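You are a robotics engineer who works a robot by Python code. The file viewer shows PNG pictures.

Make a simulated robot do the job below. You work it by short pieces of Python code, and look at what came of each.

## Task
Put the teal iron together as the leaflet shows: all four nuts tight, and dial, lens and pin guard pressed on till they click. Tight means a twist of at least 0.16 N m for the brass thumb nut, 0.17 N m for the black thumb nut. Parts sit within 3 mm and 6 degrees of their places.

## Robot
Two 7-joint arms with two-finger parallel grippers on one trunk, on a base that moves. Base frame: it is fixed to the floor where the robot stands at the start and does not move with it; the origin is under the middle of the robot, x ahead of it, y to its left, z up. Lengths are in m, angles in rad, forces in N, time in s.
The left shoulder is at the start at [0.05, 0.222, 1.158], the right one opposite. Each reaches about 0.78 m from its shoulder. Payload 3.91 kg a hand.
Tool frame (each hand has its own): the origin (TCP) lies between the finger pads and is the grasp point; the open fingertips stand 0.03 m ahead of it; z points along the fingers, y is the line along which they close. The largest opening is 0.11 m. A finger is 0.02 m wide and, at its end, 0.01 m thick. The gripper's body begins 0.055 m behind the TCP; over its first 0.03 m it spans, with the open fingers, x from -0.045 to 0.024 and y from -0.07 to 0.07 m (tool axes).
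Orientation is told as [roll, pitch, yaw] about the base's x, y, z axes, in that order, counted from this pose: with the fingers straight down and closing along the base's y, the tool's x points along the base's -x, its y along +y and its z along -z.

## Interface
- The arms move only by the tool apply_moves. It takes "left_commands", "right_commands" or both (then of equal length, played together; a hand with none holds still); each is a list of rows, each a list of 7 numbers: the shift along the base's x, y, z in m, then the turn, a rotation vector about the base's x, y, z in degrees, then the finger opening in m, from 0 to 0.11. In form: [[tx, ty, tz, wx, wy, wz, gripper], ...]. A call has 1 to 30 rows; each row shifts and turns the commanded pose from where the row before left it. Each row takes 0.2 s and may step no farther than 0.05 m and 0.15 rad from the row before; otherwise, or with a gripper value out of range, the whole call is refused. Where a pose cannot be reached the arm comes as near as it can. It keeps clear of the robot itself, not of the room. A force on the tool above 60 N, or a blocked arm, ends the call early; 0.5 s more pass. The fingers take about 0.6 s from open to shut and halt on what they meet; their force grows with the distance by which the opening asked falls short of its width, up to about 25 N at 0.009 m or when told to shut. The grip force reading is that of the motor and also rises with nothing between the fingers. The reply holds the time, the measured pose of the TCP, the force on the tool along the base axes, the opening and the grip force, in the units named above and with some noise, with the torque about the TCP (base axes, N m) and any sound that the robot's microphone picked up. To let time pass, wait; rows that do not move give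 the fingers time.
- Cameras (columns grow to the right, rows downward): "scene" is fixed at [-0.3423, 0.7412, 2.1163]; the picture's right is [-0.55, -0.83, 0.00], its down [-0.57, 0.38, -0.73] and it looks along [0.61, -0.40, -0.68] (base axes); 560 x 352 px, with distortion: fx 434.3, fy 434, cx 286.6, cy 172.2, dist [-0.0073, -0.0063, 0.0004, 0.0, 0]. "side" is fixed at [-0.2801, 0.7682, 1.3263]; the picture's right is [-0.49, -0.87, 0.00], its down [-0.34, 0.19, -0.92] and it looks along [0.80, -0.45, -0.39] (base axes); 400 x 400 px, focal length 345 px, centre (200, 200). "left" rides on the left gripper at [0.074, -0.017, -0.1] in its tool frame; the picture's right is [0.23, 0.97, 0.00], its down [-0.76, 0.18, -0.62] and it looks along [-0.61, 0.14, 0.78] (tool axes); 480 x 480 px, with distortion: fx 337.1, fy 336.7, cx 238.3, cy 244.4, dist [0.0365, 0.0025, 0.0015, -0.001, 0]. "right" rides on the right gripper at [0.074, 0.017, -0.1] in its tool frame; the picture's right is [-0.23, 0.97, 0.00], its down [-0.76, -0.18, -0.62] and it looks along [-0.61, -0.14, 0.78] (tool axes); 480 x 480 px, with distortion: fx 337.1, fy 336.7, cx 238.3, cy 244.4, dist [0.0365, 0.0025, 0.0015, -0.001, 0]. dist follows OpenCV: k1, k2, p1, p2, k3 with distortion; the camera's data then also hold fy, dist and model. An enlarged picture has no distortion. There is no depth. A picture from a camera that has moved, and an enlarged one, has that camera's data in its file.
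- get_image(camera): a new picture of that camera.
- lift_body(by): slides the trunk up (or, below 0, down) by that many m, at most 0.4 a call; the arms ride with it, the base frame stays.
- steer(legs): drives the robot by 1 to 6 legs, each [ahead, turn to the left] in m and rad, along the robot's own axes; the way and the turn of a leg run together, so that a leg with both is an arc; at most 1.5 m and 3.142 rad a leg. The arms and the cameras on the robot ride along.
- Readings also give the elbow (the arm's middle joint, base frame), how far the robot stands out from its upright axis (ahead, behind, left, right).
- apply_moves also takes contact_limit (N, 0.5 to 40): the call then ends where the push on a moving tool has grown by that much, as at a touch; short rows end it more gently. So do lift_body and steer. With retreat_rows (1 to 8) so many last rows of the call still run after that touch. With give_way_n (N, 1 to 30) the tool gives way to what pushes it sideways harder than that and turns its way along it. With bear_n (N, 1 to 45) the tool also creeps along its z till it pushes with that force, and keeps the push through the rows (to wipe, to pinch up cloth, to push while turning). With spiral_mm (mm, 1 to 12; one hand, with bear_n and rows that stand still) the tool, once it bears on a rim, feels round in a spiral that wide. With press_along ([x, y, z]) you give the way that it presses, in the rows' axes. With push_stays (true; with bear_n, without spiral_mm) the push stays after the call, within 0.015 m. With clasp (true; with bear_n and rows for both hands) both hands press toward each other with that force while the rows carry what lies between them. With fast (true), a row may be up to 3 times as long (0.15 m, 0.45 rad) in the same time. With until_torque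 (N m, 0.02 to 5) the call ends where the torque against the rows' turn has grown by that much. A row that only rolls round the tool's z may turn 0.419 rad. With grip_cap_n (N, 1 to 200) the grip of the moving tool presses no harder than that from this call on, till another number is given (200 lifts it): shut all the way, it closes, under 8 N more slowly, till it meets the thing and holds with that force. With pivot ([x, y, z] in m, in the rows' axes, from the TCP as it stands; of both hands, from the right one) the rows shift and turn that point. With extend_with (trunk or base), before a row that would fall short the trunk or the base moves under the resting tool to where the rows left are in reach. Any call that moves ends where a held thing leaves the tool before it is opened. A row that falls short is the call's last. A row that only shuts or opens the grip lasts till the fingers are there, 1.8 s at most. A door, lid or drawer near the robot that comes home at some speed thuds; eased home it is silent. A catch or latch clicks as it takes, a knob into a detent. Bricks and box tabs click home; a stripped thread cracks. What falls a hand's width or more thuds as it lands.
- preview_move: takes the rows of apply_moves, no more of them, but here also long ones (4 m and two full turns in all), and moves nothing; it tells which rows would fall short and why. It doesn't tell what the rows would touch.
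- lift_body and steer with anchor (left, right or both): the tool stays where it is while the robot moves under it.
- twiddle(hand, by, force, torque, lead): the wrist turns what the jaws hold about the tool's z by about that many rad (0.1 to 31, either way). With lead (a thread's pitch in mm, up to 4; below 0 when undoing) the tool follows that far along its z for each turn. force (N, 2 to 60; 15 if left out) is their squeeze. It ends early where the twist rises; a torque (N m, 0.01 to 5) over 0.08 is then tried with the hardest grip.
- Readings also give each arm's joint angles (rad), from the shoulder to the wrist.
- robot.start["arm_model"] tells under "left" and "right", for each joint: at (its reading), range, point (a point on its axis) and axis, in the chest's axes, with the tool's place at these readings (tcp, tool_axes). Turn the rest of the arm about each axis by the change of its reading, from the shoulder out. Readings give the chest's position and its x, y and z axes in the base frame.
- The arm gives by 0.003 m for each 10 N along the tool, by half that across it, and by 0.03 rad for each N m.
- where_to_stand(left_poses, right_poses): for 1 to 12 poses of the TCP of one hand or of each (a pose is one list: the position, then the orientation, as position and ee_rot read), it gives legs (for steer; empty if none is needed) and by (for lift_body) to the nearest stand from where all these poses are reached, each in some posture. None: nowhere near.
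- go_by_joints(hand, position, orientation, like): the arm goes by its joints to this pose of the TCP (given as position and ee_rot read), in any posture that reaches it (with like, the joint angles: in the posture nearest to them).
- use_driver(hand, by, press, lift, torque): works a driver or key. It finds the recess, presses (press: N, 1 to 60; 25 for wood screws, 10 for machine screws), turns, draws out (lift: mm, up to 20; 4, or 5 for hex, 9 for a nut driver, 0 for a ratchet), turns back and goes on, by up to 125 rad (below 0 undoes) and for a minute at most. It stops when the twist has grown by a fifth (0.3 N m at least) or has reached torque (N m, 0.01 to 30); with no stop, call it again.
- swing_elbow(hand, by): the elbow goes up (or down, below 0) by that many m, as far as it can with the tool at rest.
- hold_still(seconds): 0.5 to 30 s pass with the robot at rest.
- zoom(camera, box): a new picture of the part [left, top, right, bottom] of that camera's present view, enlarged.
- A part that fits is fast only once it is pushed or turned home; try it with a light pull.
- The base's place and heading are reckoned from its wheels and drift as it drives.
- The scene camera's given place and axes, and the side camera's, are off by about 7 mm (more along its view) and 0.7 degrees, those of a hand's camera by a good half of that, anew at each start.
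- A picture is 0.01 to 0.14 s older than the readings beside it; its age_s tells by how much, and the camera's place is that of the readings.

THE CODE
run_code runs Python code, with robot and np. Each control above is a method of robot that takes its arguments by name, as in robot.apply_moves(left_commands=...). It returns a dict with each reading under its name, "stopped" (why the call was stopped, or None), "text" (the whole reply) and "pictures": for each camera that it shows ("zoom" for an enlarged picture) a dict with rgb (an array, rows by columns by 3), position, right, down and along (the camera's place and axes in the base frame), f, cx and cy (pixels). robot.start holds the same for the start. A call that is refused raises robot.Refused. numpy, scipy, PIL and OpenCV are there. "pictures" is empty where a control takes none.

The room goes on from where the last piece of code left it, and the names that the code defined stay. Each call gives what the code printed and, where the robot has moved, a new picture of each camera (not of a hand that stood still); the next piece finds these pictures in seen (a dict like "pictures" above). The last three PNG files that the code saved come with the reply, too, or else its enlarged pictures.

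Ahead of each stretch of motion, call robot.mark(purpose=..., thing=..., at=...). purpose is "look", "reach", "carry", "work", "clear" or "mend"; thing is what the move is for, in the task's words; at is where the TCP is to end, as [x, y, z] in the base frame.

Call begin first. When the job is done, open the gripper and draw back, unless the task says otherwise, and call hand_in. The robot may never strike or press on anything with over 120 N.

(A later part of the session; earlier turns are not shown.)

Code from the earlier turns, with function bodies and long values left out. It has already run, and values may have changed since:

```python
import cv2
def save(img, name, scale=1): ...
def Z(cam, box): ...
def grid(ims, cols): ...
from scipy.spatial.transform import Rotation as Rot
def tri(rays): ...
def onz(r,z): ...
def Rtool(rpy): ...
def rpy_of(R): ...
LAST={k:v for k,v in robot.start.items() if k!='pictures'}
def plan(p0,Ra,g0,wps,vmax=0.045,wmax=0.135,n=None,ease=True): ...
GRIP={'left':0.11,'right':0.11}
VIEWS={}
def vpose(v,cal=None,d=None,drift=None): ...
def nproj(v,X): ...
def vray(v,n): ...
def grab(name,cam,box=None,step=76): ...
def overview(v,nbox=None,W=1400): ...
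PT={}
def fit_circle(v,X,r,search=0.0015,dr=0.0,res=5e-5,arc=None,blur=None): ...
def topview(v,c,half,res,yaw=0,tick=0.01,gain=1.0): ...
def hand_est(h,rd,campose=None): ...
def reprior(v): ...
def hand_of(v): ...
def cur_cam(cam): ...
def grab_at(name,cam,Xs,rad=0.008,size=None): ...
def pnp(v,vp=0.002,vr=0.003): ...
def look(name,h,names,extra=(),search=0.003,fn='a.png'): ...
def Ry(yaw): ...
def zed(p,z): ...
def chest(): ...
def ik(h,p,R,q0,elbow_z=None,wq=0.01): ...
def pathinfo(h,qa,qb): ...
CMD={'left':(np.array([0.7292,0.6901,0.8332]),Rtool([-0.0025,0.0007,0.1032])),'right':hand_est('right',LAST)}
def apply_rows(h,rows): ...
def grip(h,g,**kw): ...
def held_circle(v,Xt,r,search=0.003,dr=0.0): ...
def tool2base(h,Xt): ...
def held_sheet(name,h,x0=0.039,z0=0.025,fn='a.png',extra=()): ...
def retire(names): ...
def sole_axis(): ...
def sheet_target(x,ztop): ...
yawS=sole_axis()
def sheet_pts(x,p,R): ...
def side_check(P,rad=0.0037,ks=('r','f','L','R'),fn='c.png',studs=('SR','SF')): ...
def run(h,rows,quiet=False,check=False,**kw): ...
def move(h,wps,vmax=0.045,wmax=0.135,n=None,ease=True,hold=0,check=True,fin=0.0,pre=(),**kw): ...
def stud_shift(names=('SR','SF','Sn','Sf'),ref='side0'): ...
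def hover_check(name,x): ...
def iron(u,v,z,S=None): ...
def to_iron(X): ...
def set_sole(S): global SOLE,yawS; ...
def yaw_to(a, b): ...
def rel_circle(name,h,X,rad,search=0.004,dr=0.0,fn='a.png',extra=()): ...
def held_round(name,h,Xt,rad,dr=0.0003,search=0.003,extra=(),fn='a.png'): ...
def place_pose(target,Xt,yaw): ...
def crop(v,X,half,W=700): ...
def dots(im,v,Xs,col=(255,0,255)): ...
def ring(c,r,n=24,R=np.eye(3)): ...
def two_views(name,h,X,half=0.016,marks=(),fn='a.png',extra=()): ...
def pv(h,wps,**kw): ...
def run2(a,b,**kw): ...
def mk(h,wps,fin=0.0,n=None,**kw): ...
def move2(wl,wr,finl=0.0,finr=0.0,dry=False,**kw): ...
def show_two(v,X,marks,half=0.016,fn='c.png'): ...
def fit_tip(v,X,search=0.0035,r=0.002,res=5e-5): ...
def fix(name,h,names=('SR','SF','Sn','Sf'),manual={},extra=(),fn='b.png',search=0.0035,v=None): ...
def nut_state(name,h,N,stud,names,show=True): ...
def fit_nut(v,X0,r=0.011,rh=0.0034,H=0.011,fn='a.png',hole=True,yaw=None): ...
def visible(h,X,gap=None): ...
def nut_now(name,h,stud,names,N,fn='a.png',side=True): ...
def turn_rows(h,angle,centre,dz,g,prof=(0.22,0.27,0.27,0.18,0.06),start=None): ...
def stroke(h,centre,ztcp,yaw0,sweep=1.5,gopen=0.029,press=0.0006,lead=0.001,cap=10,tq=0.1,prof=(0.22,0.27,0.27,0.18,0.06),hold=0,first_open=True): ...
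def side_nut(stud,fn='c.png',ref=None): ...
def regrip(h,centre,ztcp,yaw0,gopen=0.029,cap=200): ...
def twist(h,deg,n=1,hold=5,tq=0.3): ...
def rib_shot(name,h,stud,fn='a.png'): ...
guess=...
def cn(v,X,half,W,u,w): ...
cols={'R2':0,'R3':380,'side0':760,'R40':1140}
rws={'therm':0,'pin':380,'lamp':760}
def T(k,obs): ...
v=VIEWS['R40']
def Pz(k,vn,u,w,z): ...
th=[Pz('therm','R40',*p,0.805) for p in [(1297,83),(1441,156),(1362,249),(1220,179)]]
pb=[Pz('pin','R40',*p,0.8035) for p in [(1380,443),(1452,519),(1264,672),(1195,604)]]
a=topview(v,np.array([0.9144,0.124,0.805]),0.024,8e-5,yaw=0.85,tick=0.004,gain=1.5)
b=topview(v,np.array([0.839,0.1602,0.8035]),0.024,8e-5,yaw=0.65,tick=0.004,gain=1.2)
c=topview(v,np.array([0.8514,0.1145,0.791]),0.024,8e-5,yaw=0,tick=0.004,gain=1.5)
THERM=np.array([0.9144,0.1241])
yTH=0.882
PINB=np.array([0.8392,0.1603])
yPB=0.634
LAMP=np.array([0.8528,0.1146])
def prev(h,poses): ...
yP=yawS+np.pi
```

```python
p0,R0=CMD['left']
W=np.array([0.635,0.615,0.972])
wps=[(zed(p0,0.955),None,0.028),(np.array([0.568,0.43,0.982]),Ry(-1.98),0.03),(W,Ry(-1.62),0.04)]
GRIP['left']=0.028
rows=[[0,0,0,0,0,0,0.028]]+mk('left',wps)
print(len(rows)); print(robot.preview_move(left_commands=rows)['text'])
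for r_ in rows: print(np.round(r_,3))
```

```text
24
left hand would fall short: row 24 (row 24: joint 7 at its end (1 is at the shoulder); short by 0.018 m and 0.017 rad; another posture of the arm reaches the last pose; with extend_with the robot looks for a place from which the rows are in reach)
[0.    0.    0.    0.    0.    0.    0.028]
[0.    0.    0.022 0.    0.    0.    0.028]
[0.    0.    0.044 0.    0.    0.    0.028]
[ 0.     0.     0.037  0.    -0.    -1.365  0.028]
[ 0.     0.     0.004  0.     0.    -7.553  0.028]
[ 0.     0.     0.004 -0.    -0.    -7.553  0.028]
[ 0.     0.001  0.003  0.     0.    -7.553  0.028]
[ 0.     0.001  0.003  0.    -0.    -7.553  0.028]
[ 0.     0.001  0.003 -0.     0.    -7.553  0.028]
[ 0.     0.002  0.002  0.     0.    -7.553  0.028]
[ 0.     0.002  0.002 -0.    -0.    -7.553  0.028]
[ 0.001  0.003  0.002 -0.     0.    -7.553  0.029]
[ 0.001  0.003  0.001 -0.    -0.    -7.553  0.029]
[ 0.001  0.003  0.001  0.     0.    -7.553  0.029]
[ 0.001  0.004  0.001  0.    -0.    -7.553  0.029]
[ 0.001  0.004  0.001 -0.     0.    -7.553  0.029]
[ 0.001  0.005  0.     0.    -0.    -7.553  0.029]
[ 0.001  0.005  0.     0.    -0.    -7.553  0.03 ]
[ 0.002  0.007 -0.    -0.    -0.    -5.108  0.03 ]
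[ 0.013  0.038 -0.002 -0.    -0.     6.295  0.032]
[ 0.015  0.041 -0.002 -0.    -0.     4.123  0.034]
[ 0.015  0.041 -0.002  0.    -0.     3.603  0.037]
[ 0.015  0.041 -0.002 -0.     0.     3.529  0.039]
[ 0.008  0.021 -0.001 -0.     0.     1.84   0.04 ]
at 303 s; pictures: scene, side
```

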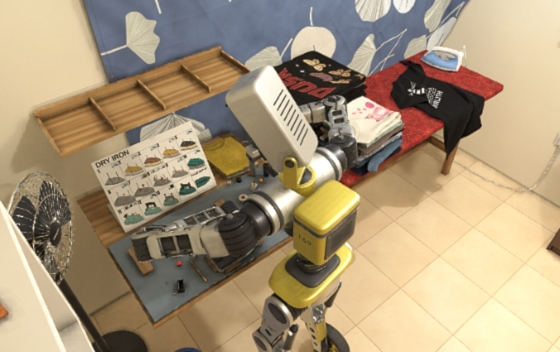

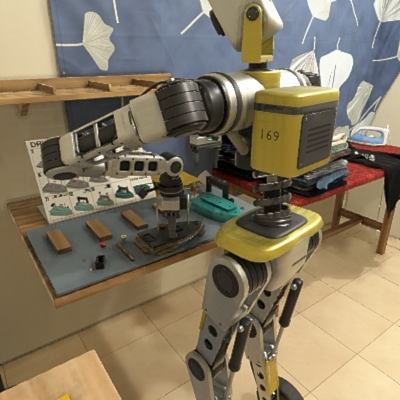

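```python
print(CMD['left'][0], rpy_of(CMD['left'][1])); print(rpy_of(Ry(-1.98))); print(hand_est('left',LAST)[0], rpy_of(hand_est('left',LAST)[1]))
import dis
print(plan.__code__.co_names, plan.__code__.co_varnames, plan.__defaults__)
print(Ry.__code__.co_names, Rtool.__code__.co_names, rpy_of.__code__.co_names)
import types
used=set()
for k,f in list(globals().items()):
    if isinstance(f,types.FunctionType):
        def walk(c):
            for ins in dis.get_instructions(c):
                if ins.opname=='LOAD_GLOBAL': used.add(ins.argval)
            for cc in c.co_consts:
                if isinstance(cc,types.CodeType): walk(cc)
        walk(f.__code__)
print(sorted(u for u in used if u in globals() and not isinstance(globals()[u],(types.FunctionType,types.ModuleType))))
print([u for u in ('T','cn','Pz','prev','W','th','pb','cols','rws','guess','ex','names') if u in used])
```

```text
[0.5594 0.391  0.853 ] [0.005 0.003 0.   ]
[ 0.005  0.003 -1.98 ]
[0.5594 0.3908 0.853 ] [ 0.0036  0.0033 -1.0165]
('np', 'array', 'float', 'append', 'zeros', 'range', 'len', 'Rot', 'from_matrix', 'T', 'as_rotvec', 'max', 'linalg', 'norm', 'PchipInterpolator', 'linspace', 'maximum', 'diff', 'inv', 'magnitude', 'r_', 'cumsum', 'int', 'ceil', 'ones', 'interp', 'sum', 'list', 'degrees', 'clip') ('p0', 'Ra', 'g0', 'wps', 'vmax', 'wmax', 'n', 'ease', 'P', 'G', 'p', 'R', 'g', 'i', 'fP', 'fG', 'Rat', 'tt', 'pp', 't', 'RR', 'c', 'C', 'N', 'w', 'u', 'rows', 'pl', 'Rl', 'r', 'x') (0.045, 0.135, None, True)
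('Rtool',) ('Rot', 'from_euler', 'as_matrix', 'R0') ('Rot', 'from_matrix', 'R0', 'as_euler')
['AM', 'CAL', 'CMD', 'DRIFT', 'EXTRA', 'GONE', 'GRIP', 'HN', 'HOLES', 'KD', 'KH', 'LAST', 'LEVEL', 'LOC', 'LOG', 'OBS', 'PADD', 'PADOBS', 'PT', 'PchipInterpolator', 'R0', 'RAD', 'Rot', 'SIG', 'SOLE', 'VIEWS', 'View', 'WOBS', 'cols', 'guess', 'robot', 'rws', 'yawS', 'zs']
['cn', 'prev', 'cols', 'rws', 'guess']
at 303 s; pictures: none, as the robot has not moved
```

```python
R0=np.diag([-1.,1.,-1.])
print(rpy_of(CMD['left'][1]), rpy_of(hand_est('left',LAST)[1]), LAST['left_ee_rot'])
assert abs(rpy_of(CMD['left'][1])[2]+2.05)<0.03
pa=CMD['left'][0]
WAIT=np.array([0.635,0.615,0.972])
wps=[(zed(pa,0.955),None,0.028),(np.array([0.568,0.43,0.982]),Ry(-1.98),0.03),(WAIT,Ry(-1.62),0.04)]
GRIP['left']=0.028
rows=[[0,0,0,0,0,0,0.028]]+mk('left',wps)
t=robot.preview_move(left_commands=rows)['text']; print(len(rows),t)
for r_ in rows: print(np.round(r_,3))
if 'every row is in reach' in t and max(abs(r_[5]) for r_ in rows[:4])<1.5:
    robot.mark(purpose='clear',thing='brass thumb nut',at=WAIT.tolist())
    r=run('left',rows)
    save(Z('side',[130,195,210,275])['rgb'],'c.png',2.5)
```

```text
[-0.0012  0.0037 -2.0592] [-0.0003  0.0015 -2.0461] [-0.001, 0.002, -2.045]
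10 every row is in reach
[0.    0.    0.    0.    0.    0.    0.028]
[0.    0.    0.022 0.    0.    0.    0.028]
[0.    0.    0.044 0.    0.    0.    0.028]
[ 0.001  0.003  0.043 -0.043  0.005  0.881  0.028]
[ 0.008  0.037  0.02  -0.177  0.022  3.689  0.03 ]
[ 0.012  0.042 -0.     0.     0.     5.054  0.032]
[ 0.014  0.042 -0.001  0.     0.     4.782  0.034]
[ 0.015  0.041 -0.002  0.     0.     4.505  0.037]
[ 0.017  0.04  -0.004  0.     0.     4.233  0.039]
[ 0.009  0.02  -0.003  0.     0.     2.018  0.04 ]
t 305.7 stopped: None
  left [0.6332 0.6136 0.9741] [-0.001  0.002 -1.625] F [0.2, 0.1, -0.9] T [0.0, -0.01, 0.0] gap 0.0401 gf 0.0 elbow [0.3883, 0.7607, 1.2028]
  | left joints allow a turn about the tool's z of: [1.92, -4.014]
   err mm [-1.7 -1.5  2.4] mrad [ 1.3  0.8 -5. ] q [1.412, 1.189, -1.59, 2.039, 1.442, -1.45, -1.014]
at 306 s; pictures: scene, left, side, c.png
```

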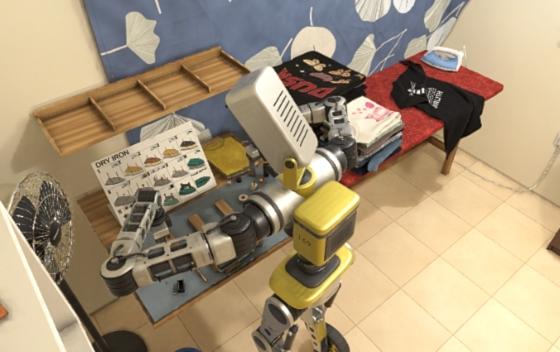

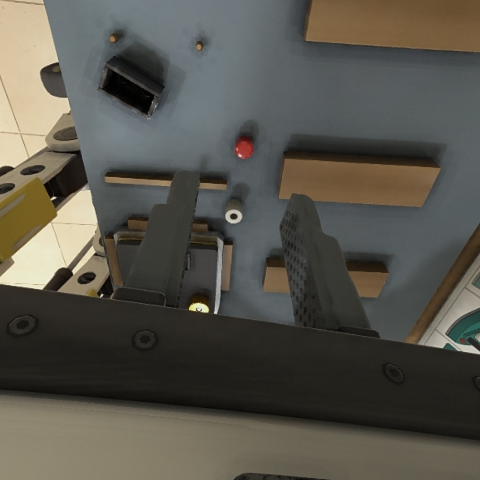

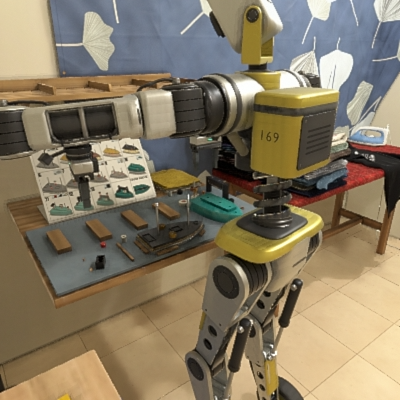

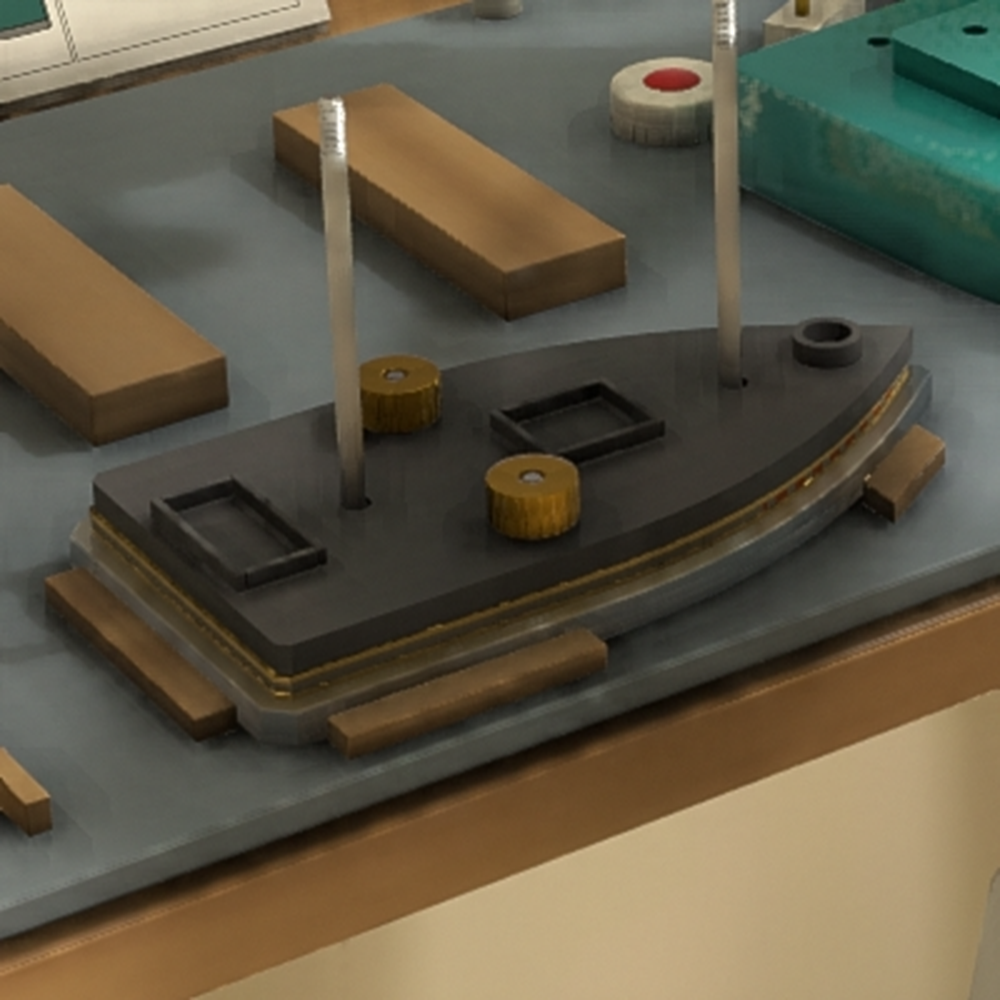

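```python
prev.y=0.1; print('pin',prev('right',[([*PINB,0.828],yPB),([*PINB,0.93],yPB),(iron(-0.032,0,0.975),yP),(iron(-0.032,0,0.852),yP)]))
prev.y=0.1; print('pin2',prev('right',[([*PINB,0.828],yPB),([*PINB,0.93],yPB),(iron(-0.032,0,0.975),1.2),(iron(-0.032,0,0.852),1.2)]))
prev.y=0.1; print('therm b',prev('right',[([*THERM,0.828],yTH-np.pi),([*THERM,0.93],yTH-np.pi),(iron(0.056,0,0.975),yawS),(iron(0.056,0,0.852),yawS)]))
prev.y=0.1; print('pin c',prev('right',[([*PINB,0.828],yPB-np.pi),([*PINB,0.93],yPB-np.pi),(iron(-0.032,0,0.975),yP-2*np.pi),(iron(-0.032,0,0.852),yP-2*np.pi)]))
print(robot.start['arm_model']['right']['range'])
v=grab('L62','left',[60,20,330,260]); reprior(v); save(overview(v),'b.png')
```

```text
pin every row is in reach
pin2 every row is in reach
therm b every row is in reach
pin c right hand would fall short: row 7, 8 (row 7: joint 6, 7 at its end (1 is at the shoulder); short by 0.037 m and 0.209 rad; another posture of the arm reaches the last pose; with extend_with the robot looks for a place from which the rows are in reach)
[[-1.15192, 2.96706], [-0.40143, 2.56563], [-2.56563, 2.56563], [0.03491, 2.51327], [-2.86234, 2.86234], [-2.00713, 2.00713], [-3.00197, 3.00197]]
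at 306 s; pictures: scene, side, b.png
```

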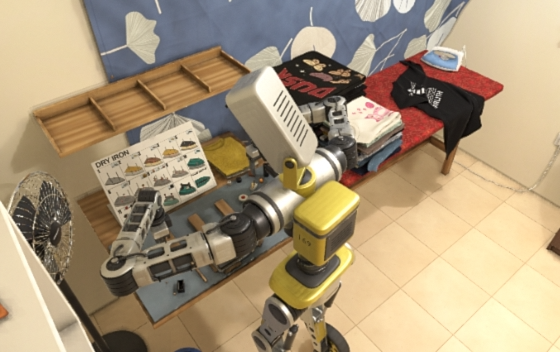

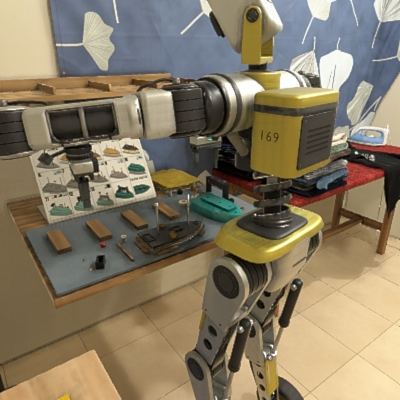

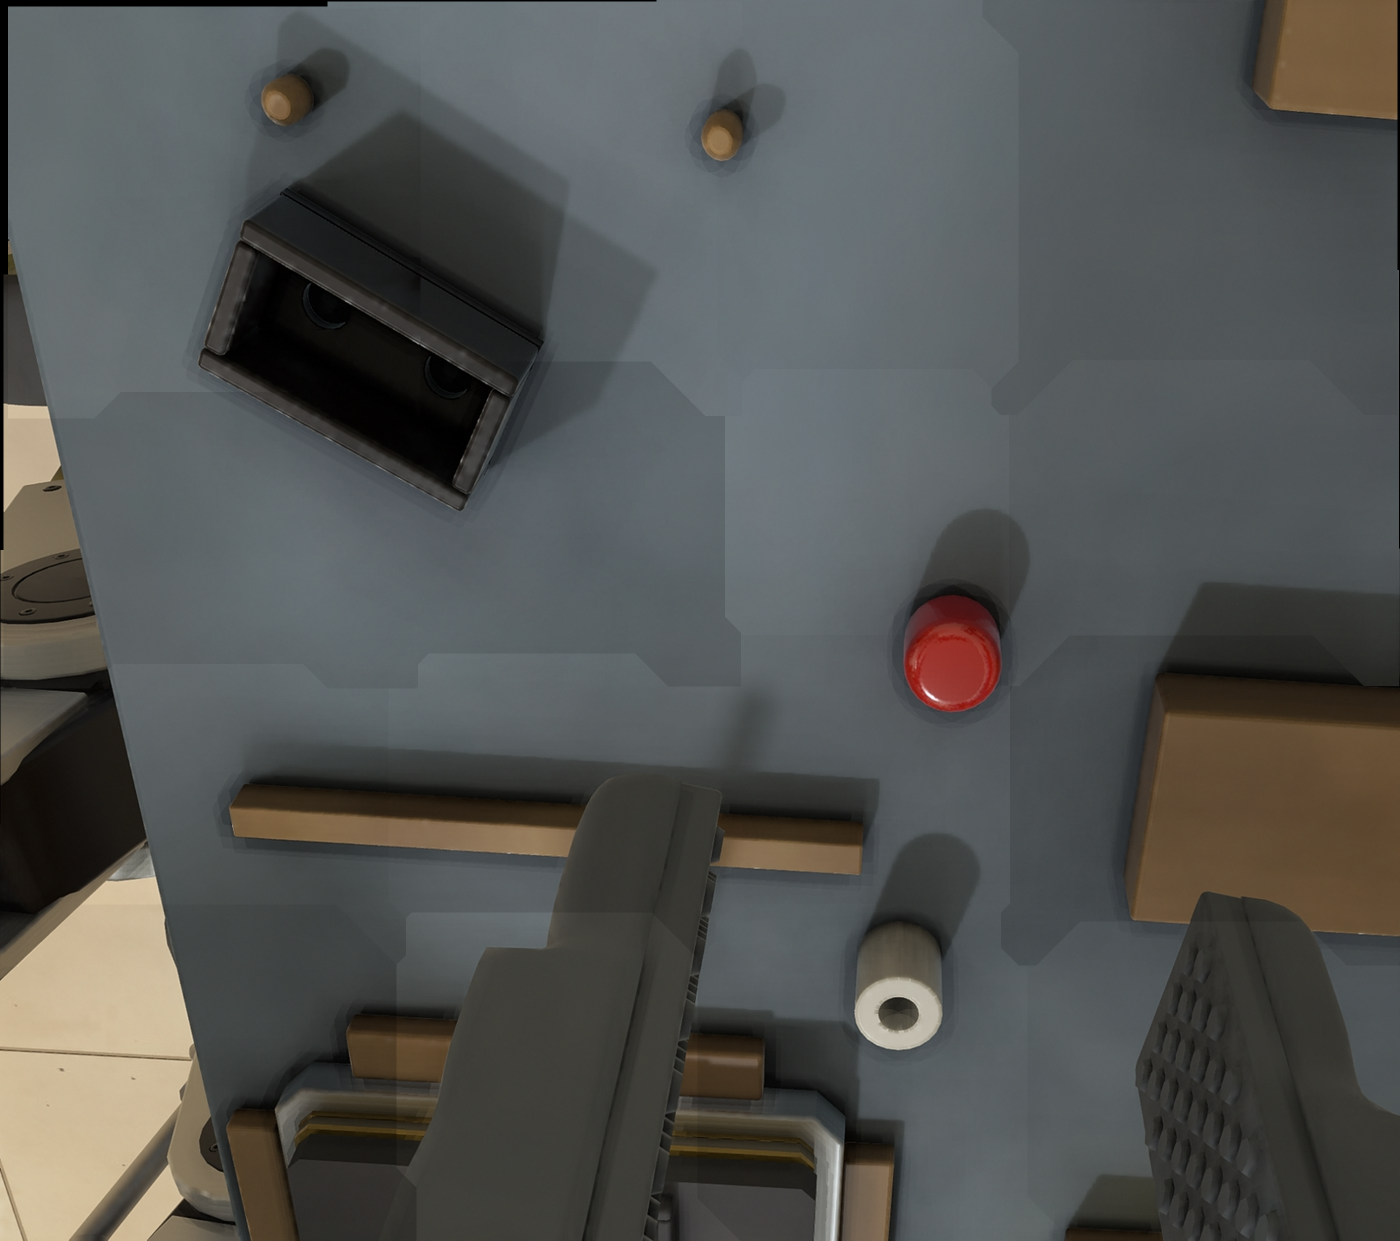

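```python
a=Z('scene',[120,160,213,218])['rgb']; save(a,'a.png',2)
a=Z('side',[85,140,160,215])['rgb']; save(a,'b.png',2.5)
a=Z('side',[35,150,110,225])['rgb']; save(a,'c.png',2.5)
```

```text
at 306 s; pictures: a.png, b.png, c.png
```

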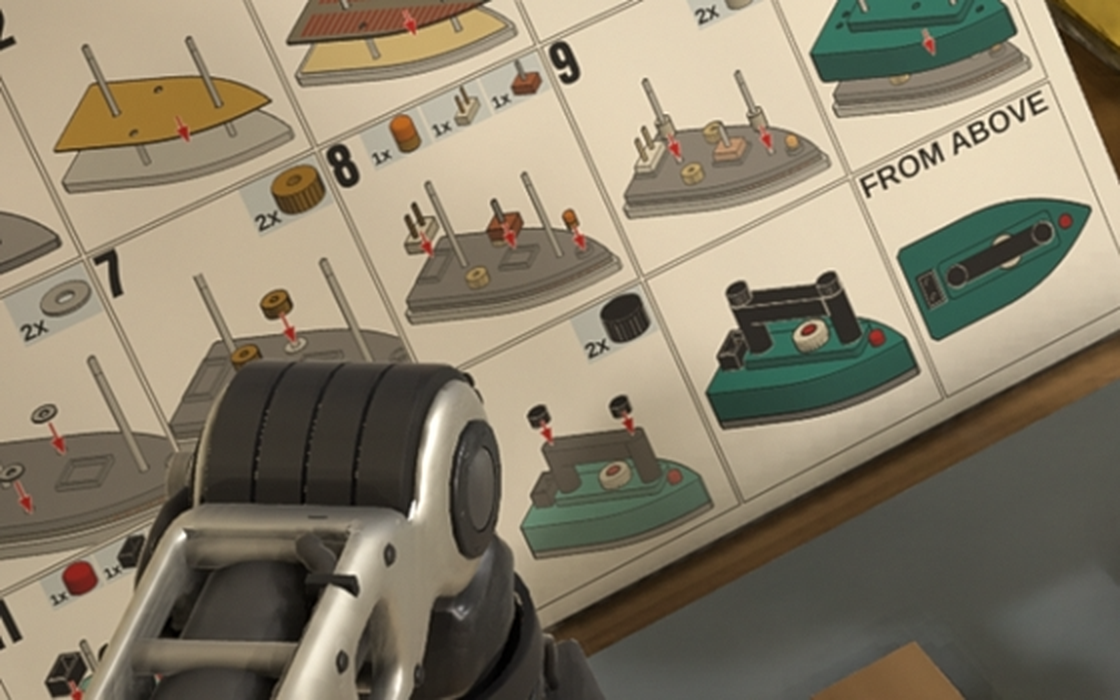

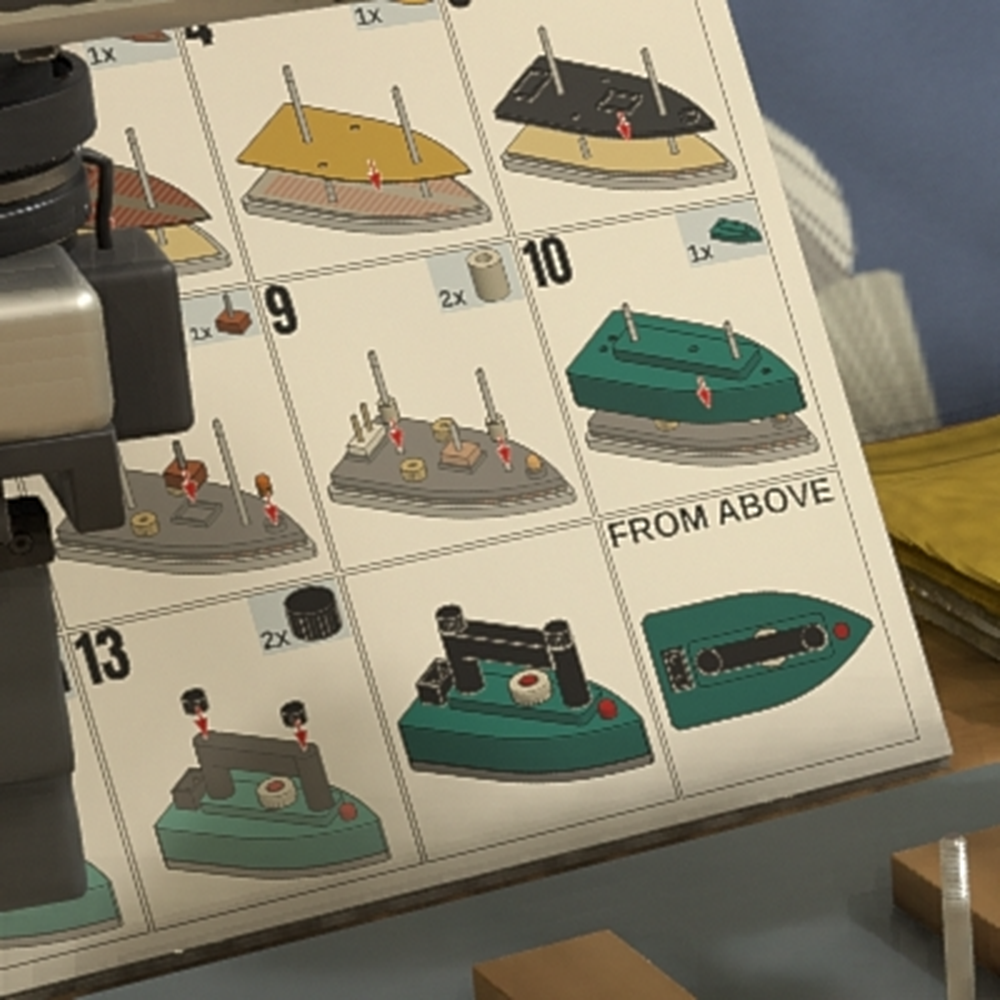

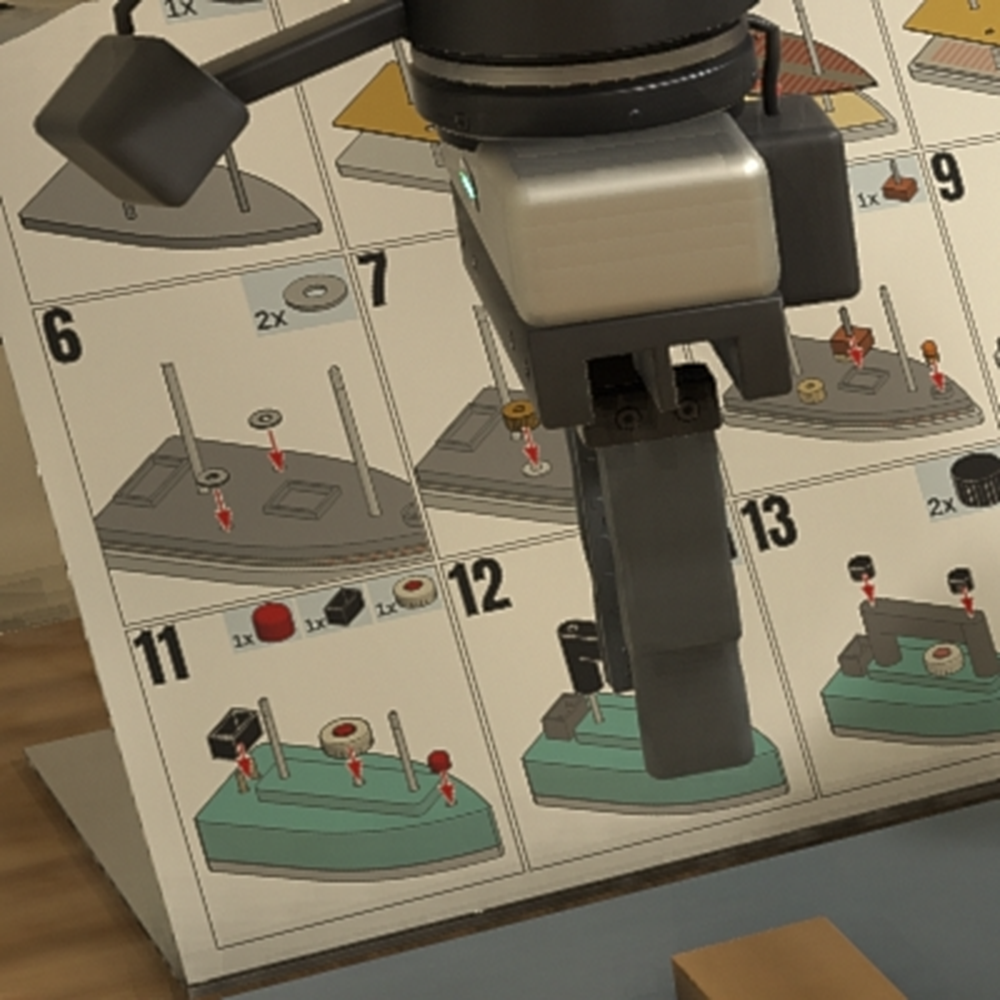

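```python
XL=np.array([-0.004,0,0.0375])   # lamp's bottom centre in the tool frame
pg,Rg=place_pose([*LAMP,0.791],XL,yawS); print(pg)
robot.mark(purpose='reach',thing='lamp',at=pg.tolist())
r=move('right',[(zed(pg,0.885),Rg,0.03),(pg,Rg,0.028)],fin=0.016)
v=grab_at('R41','right',[np.array([*LAMP,0.80])],rad=0.02)
p,Rh=hand_of(v); print(p,rpy_of(Rh))
im=crop(v,[*LAMP,0.80],0.022); 
im=dots(im,v,ring([*LAMP,0.791],0.0058,24)) if False else im
save(im,'a.png')
save(topview(v,np.array([*LAMP,0.791]),0.02,6e-5,yaw=yawS,tick=0.002,gain=1.5),'b.png')
```

```text
[0.8524 0.1186 0.8285]
t 309.4 stopped: None
  right [0.8521 0.1182 0.8269] [-0.005  0.004 -1.461] F [0.2, -0.1, 0.6] T [0.0, 0.03, -0.02] gap 0.0281 gf 0.0 elbow [0.6855, -0.0899, 1.1214]
  | right joints allow a turn about the tool's z of: [3.84, -2.269]
   err mm [-0.2  0.4 -1.4] mrad [3.  4.9 2.9] q [1.1, 0.74, -1.559, 1.407, -1.871, 1.218, -0.716]
[0.8517 0.1188 0.8275] [-0.004   0.0039 -1.4607]
at 309 s; pictures: scene, right, side, a.png, b.png
```

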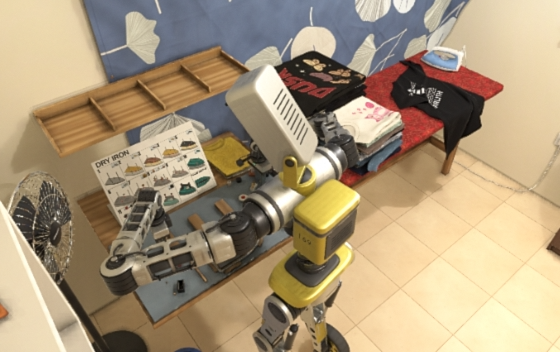

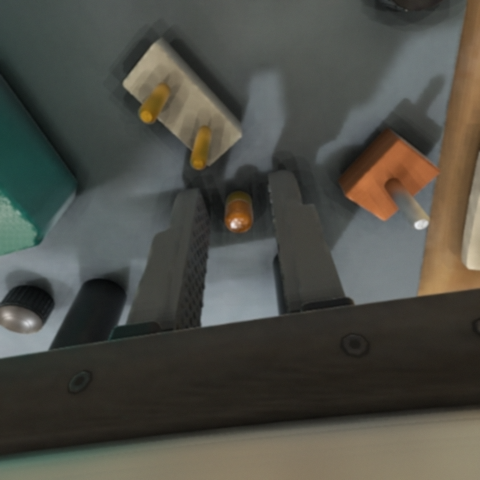

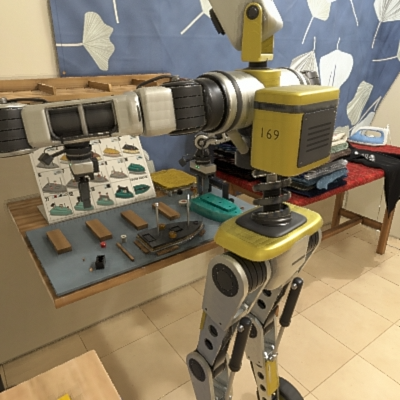

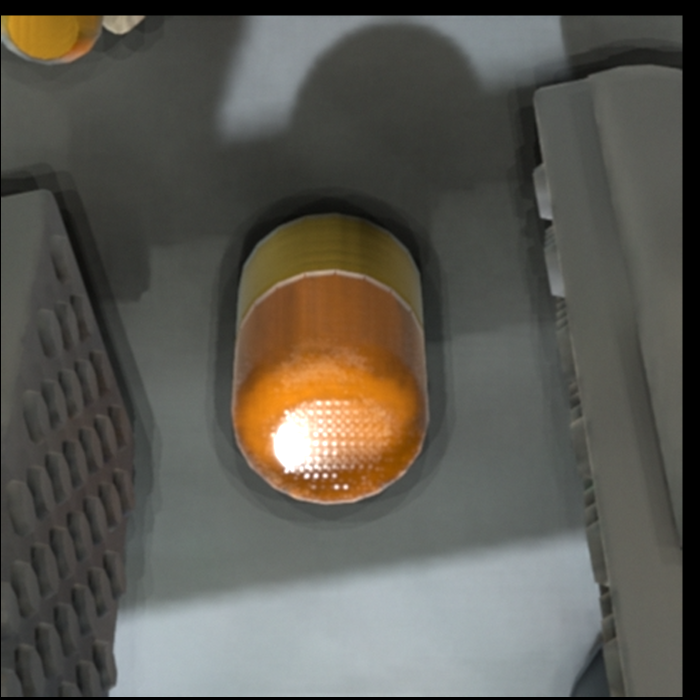

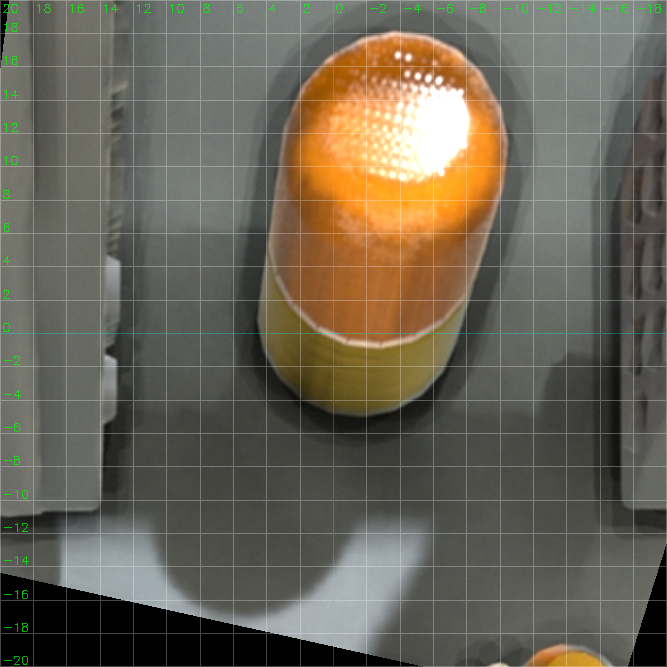

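```python
v=grab_at('R41b','right',[np.array([*LAMP,0.80]),np.array([*PINB,0.81]),np.array([*THERM,0.815])],rad=0.03)
robot.mark(purpose='reach',thing='lamp',at=CMD['right'][0].tolist())
r=grip('right',0.0,grip_cap_n=12)
v=grab_at('R42','right',[np.array([*LAMP,0.80])],rad=0.012)
p,Rh=hand_of(v); print(p,rpy_of(Rh))
Xm,rr,sc,vis=fit_circle(v,np.array([0.8515,0.1135,0.791]),0.006,0.002,dr=0.0003,arc=(-np.pi/2-1.3,-np.pi/2+1.3))
print(Xm,rr,(Xm-p)@Rh)
save(cv2.resize(vis,(450,450)),'a.png')
save(topview(v,np.array([*LAMP,0.791]),0.02,6e-5,yaw=yawS,tick=0.002,gain=1.5),'b.png')
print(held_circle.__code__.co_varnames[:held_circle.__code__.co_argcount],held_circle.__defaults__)
```

```text
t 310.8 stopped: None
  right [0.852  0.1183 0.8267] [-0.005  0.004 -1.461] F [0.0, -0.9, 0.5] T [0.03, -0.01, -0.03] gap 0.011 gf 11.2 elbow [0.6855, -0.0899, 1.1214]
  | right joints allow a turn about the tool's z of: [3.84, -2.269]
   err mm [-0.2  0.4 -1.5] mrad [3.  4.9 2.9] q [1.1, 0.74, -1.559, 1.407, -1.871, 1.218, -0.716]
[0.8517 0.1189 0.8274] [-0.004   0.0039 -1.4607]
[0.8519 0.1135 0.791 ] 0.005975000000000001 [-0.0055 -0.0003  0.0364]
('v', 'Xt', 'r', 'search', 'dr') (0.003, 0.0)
at 311 s; pictures: scene, right, side, a.png, b.png
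```

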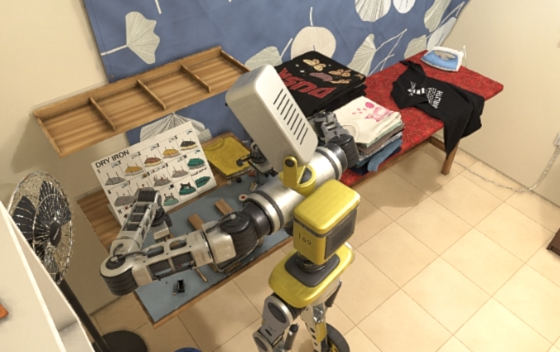

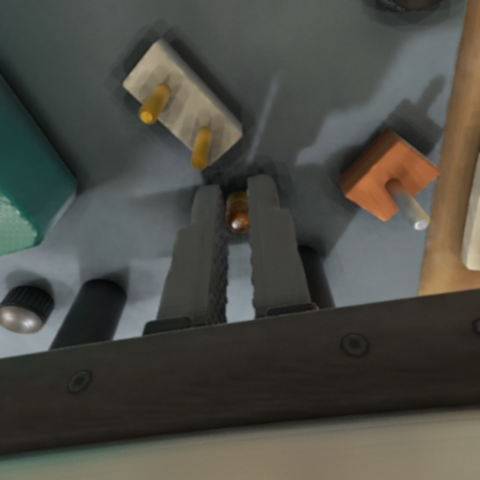

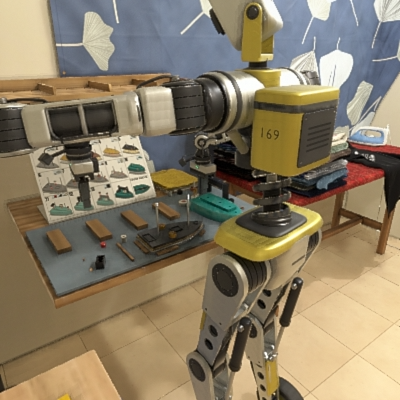

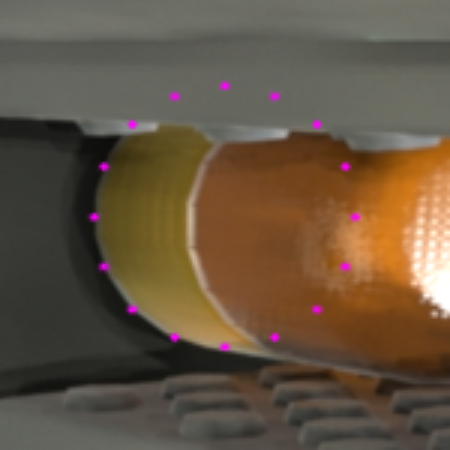

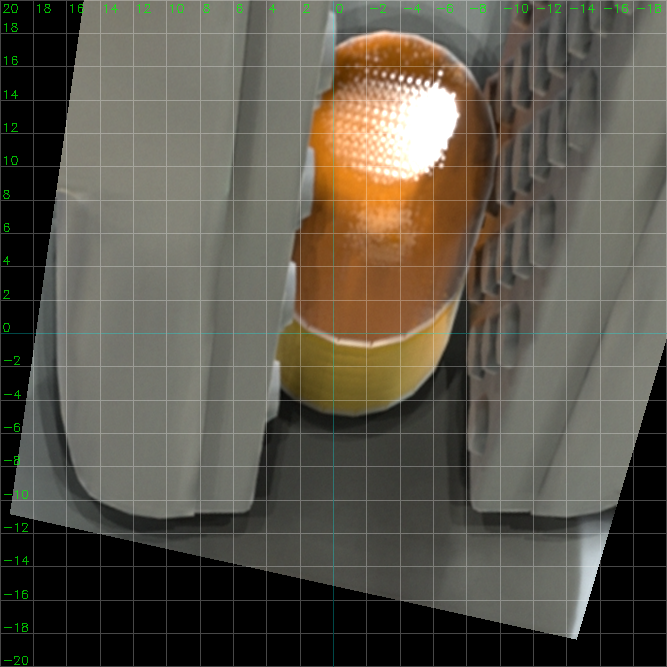

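```python
XL=np.array([-0.0055,-0.0003,0.0364])
uS=np.array([np.cos(yawS),np.sin(yawS),0]); vS=np.array([-uS[1],uS[0],0])
def lean(yaw,deg,toward): 
    ax=np.cross([0,0,1],toward); return Rot.from_rotvec(ax/np.linalg.norm(ax)*np.radians(deg)).as_matrix()@Ry(yaw)
RL=lean(yawS,6,uS)
SOCK=iron(0.139,0,0.8195)
pt=SOCK+[0,0,0.014]-RL@XL
for nm in ('SF',):
    for dz in (0,-0.0175): print(nm,'tip in tool',np.round((PT[nm]-(pt+[0,0,dz]))@RL,4), 'stud 12 lower',np.round((PT[nm]-[0,0,0.012]-(pt+[0,0,dz]))@RL,4))
pa=CMD['right'][0]
wps=[(pa+[-0.002,0.002,0.05],None,0.0),(np.array([0.80,0.16,0.905]),Ry(yawS),0.0),(np.array([0.64,0.262,0.905]),lean(yawS,5,uS),0.0),(pt,RL,0.0)]
robot.mark(purpose='carry',thing='lamp',at=pt.tolist())
r=move('right',wps,fin=0.016)
v=grab_at('R43','right',[SOCK,tool2base('right',XL)],rad=0.016)
p,Rh=hand_of(v); print(p,rpy_of(Rh))
save(topview(v,SOCK,0.018,5e-5,yaw=yawS,tick=0.002,gain=2.2),'a.png')
save(Z('side',[165,190,231,256])['rgb'],'c.png',2.2)
```

```text
SF tip in tool [ 0.0327 -0.0003 -0.0497] stud 12 lower [ 0.0315 -0.0003 -0.0378]
SF tip in tool [ 0.0345 -0.0003 -0.0671] stud 12 lower [ 0.0333 -0.0003 -0.0552]
t 313.7 stopped: None
  right [0.6061 0.2875 0.8698] [-0.006  0.107 -1.465] F [-0.4, 1.2, -0.1] T [-0.02, 0.03, 0.01] gap 0.011 gf 10.6 elbow [0.6959, -0.007, 1.0784]
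  | right joints allow a turn about the tool's z of: [3.491, -3.84]
   err mm [ 0.7 -1.3 -0.7] mrad [ 2.6  5.5 -1.9] q [1.025, 0.433, -1.67, 2.08, -2.187, 1.431, 0.257]
[0.6053 0.2873 0.8702] [-0.0049  0.108  -1.4658]
at 314 s; pictures: scene, right, side, a.png, c.png
```

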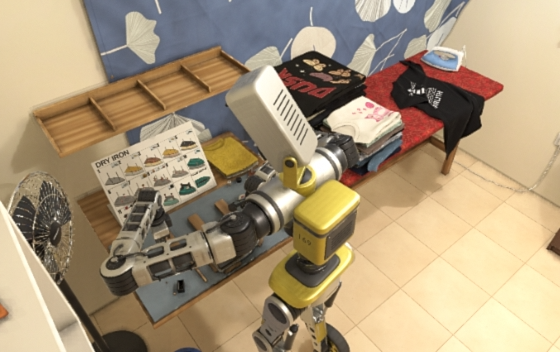

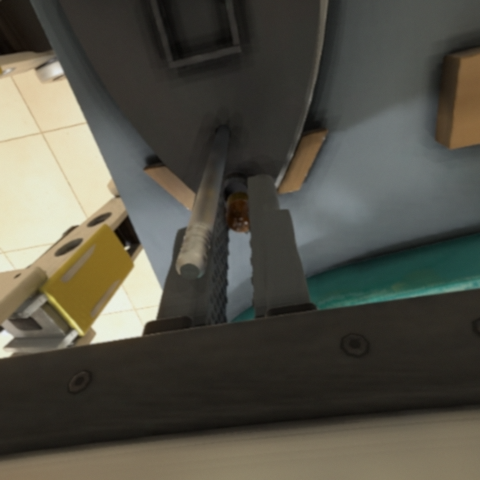

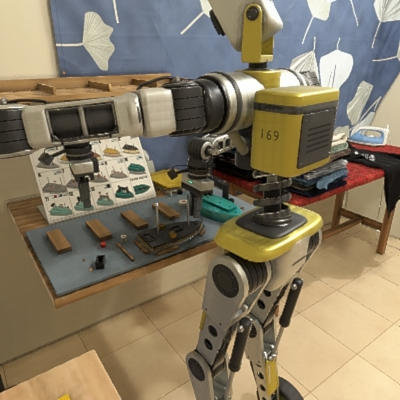

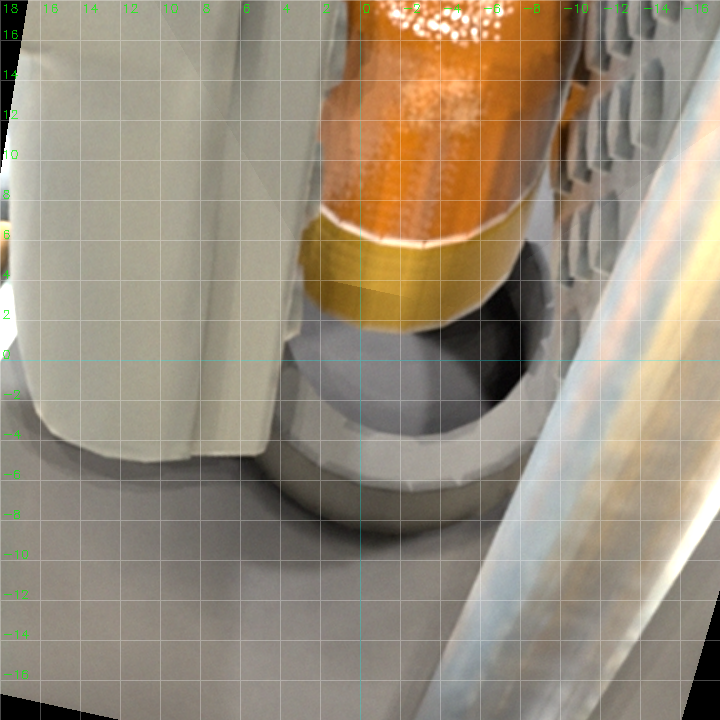

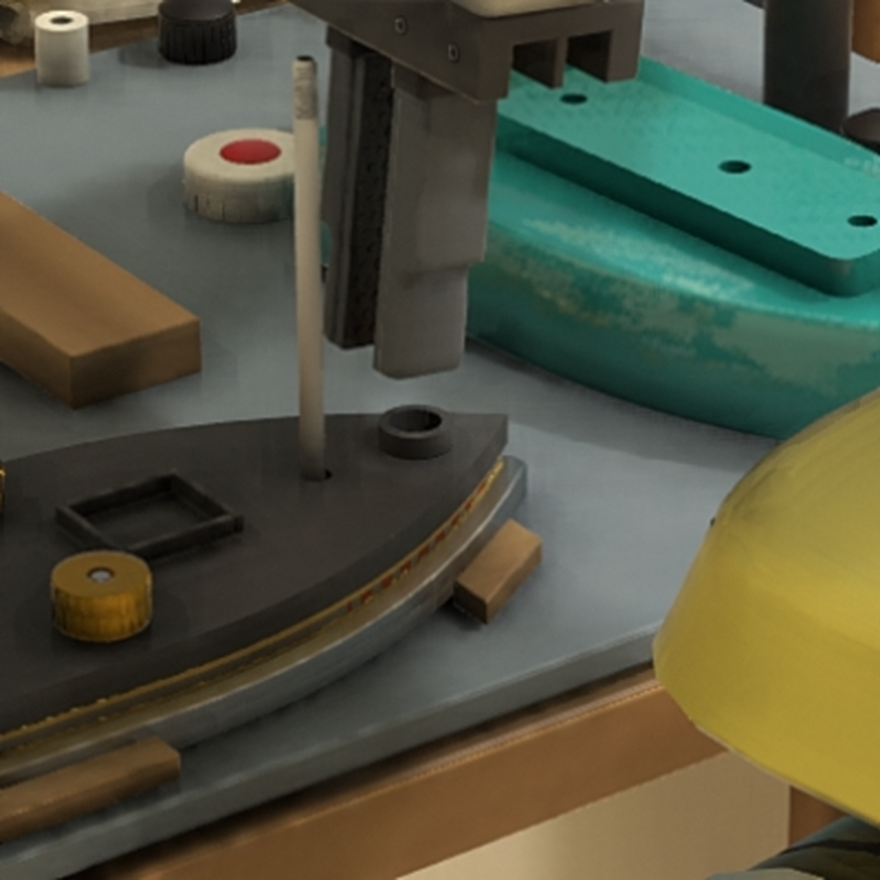

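```python
S0=SOCK+uS*0.0027-vS*0.0026
Xi,ri,sc,vis1=fit_circle(v,S0,0.0065,0.0012,dr=0.0004,arc=(-np.pi/2-1.2,-np.pi/2+1.5))
Xo,ro,sc,vis2=fit_circle(v,S0,0.0091,0.0012,dr=0.0004,arc=(-np.pi/2-0.7,-np.pi/2+0.6))
print('inner',Xi,ri,'outer',Xo,ro,to_iron(Xi))
vs=grab_at('side2','side',[SOCK,iron(0.063,0,0.82),iron(-0.032,0,0.82),PT['SF'],PT['SR']],rad=0.03)
Xs_,rs_,sc,vis3=fit_circle(vs,S0,0.0065,0.004,dr=0.0003)
print('side',Xs_,rs_); print('tri',tri([vray(v,nproj(v,Xi)),vray(vs,nproj(vs,Xs_))]))
v2=fix('R43s','right',names=('SF',),extra=[SOCK],fn='b.png')
Xi2,ri2,sc,vis4=fit_circle(v2,S0,0.0065,0.003,dr=0.0003,arc=(-np.pi/2-1.2,-np.pi/2+1.5)); print('after fix',Xi2,ri2,to_iron(Xi2))
print('tri',tri([vray(v2,nproj(v2,Xi2)),vray(vs,nproj(vs,Xs_))]))
p,Rh=hand_of(v); print('lamp bottom now',p+Rh@XL,'shift',Xi-(p+Rh@XL))
p2,Rh2=hand_of(v2); print('lamp bottom now',p2+Rh2@XL,'shift',Xi2-(p2+Rh2@XL))
im=crop(v,SOCK+[0,0,0.007],0.014)
save(grid([cv2.resize(x,(400,400)) for x in (vis1,vis2,vis3,vis4)],4),'a.png')
```

```text
inner [0.6026 0.2839 0.8195] 0.006475000000000001 outer [0.6026 0.2842 0.8195] 0.0089 [ 0.1417 -0.0026  0.8195]
side [0.606  0.2844 0.8195] 0.0060999999999999995
tri (array([0.6029, 0.2854, 0.8214]), [np.float64(0.0006321024944924641), np.float64(0.0006321024944924499)])
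R43s pnp res mm {'SF': 0.02} d [ 0.2 -0.1  0.   1.1  0.9 -1. ]
 hand [0.6064 0.2882 0.8693] [-0.0048  0.1081 -1.4657] minus command mm [ 1.4 -0.3 -1. ]
after fix [0.6038 0.2852 0.8195] 0.0064 [ 0.1405 -0.0013  0.8195]
tri (array([0.6038, 0.2856, 0.8207]), [np.float64(0.00011022333022888569), np.float64(0.00011022333022891005)])
lamp bottom now [0.6049 0.2857 0.8335] shift [-0.0024 -0.0019 -0.014 ]
lamp bottom now [0.6061 0.2866 0.8325] shift [-0.0023 -0.0014 -0.013 ]
at 314 s; pictures: b.png, a.png
```

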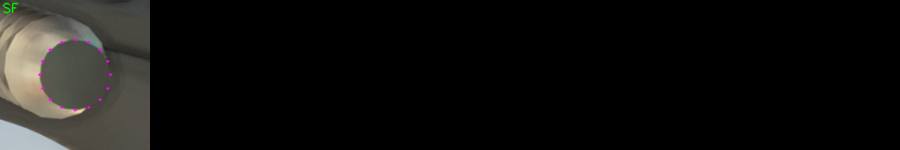

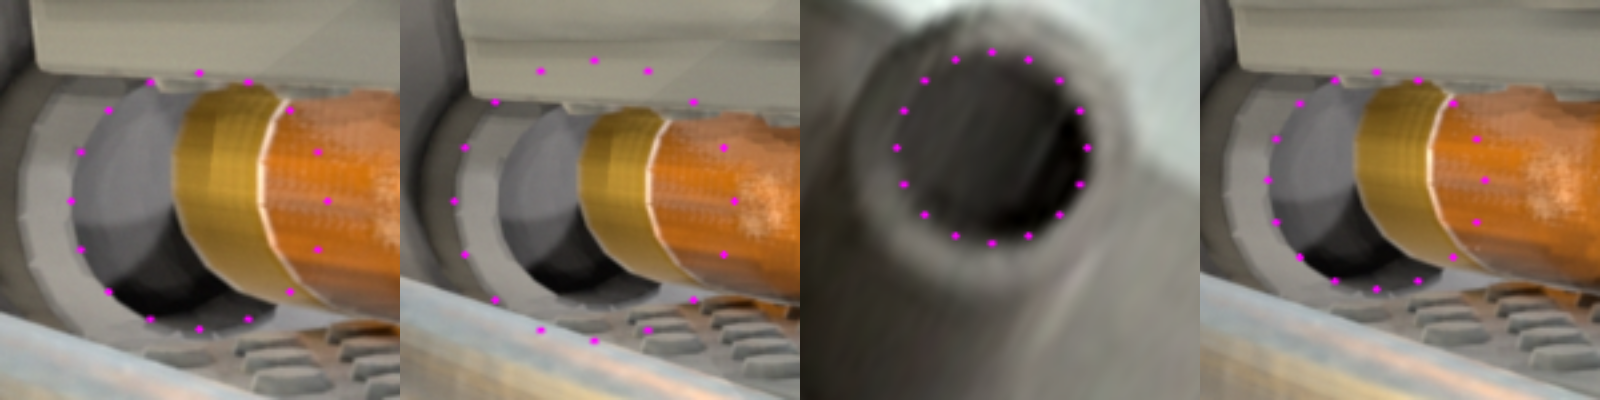

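```python
SOCKL=np.array([0.6038,0.2854,0.8200])
pa,Ra=CMD['right']
robot.mark(purpose='carry',thing='lamp',at=(pa+[-0.0023,-0.0012,-0.0165]).tolist())
r=run('right',[[-0.0018,-0.001,-0.005,0,0,0,0.0],[-0.0005,-0.0002,-0.0035,0,0,0,0.0],[0,0,-0.0015,0,0,0,0.0]])
def lampcheck(name):
    v=fix(name,'right',names=('SF',),extra=[SOCKL],fn='b.png')
    Xo,ro,sc,vis=fit_circle(v,SOCKL,0.0089,0.002,arc=(-np.pi/2-0.8,-np.pi/2+0.7))
    p,Rh=hand_of(v); B=p+Rh@XL; print('outer ring centre',Xo,'lamp bottom',B,'shift mm',np.round((Xo-B)*1000,2))
    im=crop(v,SOCKL+[0,0,0.002],0.014)
    pts=[p+Rh@(XL+[0.006*np.cos(t),0.006*np.sin(t),0]) for t in np.linspace(0,2*np.pi,24,endpoint=False)]
    im=np.ascontiguousarray(im.astype(np.uint8))
    c=nproj(v,SOCKL+[0,0,0.002]); k=0.014/((SOCKL+[0,0,0.002]-vpose(v)[0])@vpose(v)[1][:,2])
    for P_,col in ((pts,(255,0,255)),(ring(Xo,0.0064,24),(0,255,255)),(ring(Xo,0.0089,24),(0,255,0))):
        for X in P_:
            q=(nproj(v,X)-c)/k*350+349.5; cv2.circle(im,(int(round(q[0])),int(round(q[1]))),2,col,-1)
    save(im,'a.png'); return Xo-B
d=lampcheck('R44')
```

```text
t 314.8 stopped: None
  right [0.6047 0.287  0.8615] [-0.006  0.109 -1.463] F [-0.3, -0.4, -0.5] T [-0.02, -0.01, 0.0] gap 0.011 gf 10.9 elbow [0.6922, -0.007, 1.0746]
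  | right joints allow a turn about the tool's z of: [3.491, -3.84]
   err mm [ 0.9 -0.6  0.3] mrad [3.7 6.1 0.7] q [1.007, 0.431, -1.686, 2.066, -2.211, 1.414, 0.253]
R44 pnp res mm {'SF': 0.02} d [ 0.1 -0.1  0.1  1.2  0.8 -1.4]
 hand [0.6042 0.2875 0.8597] [-0.0052  0.1089 -1.4635] minus command mm [ 1.4  0.2 -0.6]
outer ring centre [0.6038 0.2855 0.82  ] lamp bottom [0.6038 0.2859 0.8229] shift mm [-0.08 -0.39 -2.9 ]
at 315 s; pictures: scene, right, side, b.png, a.png
```

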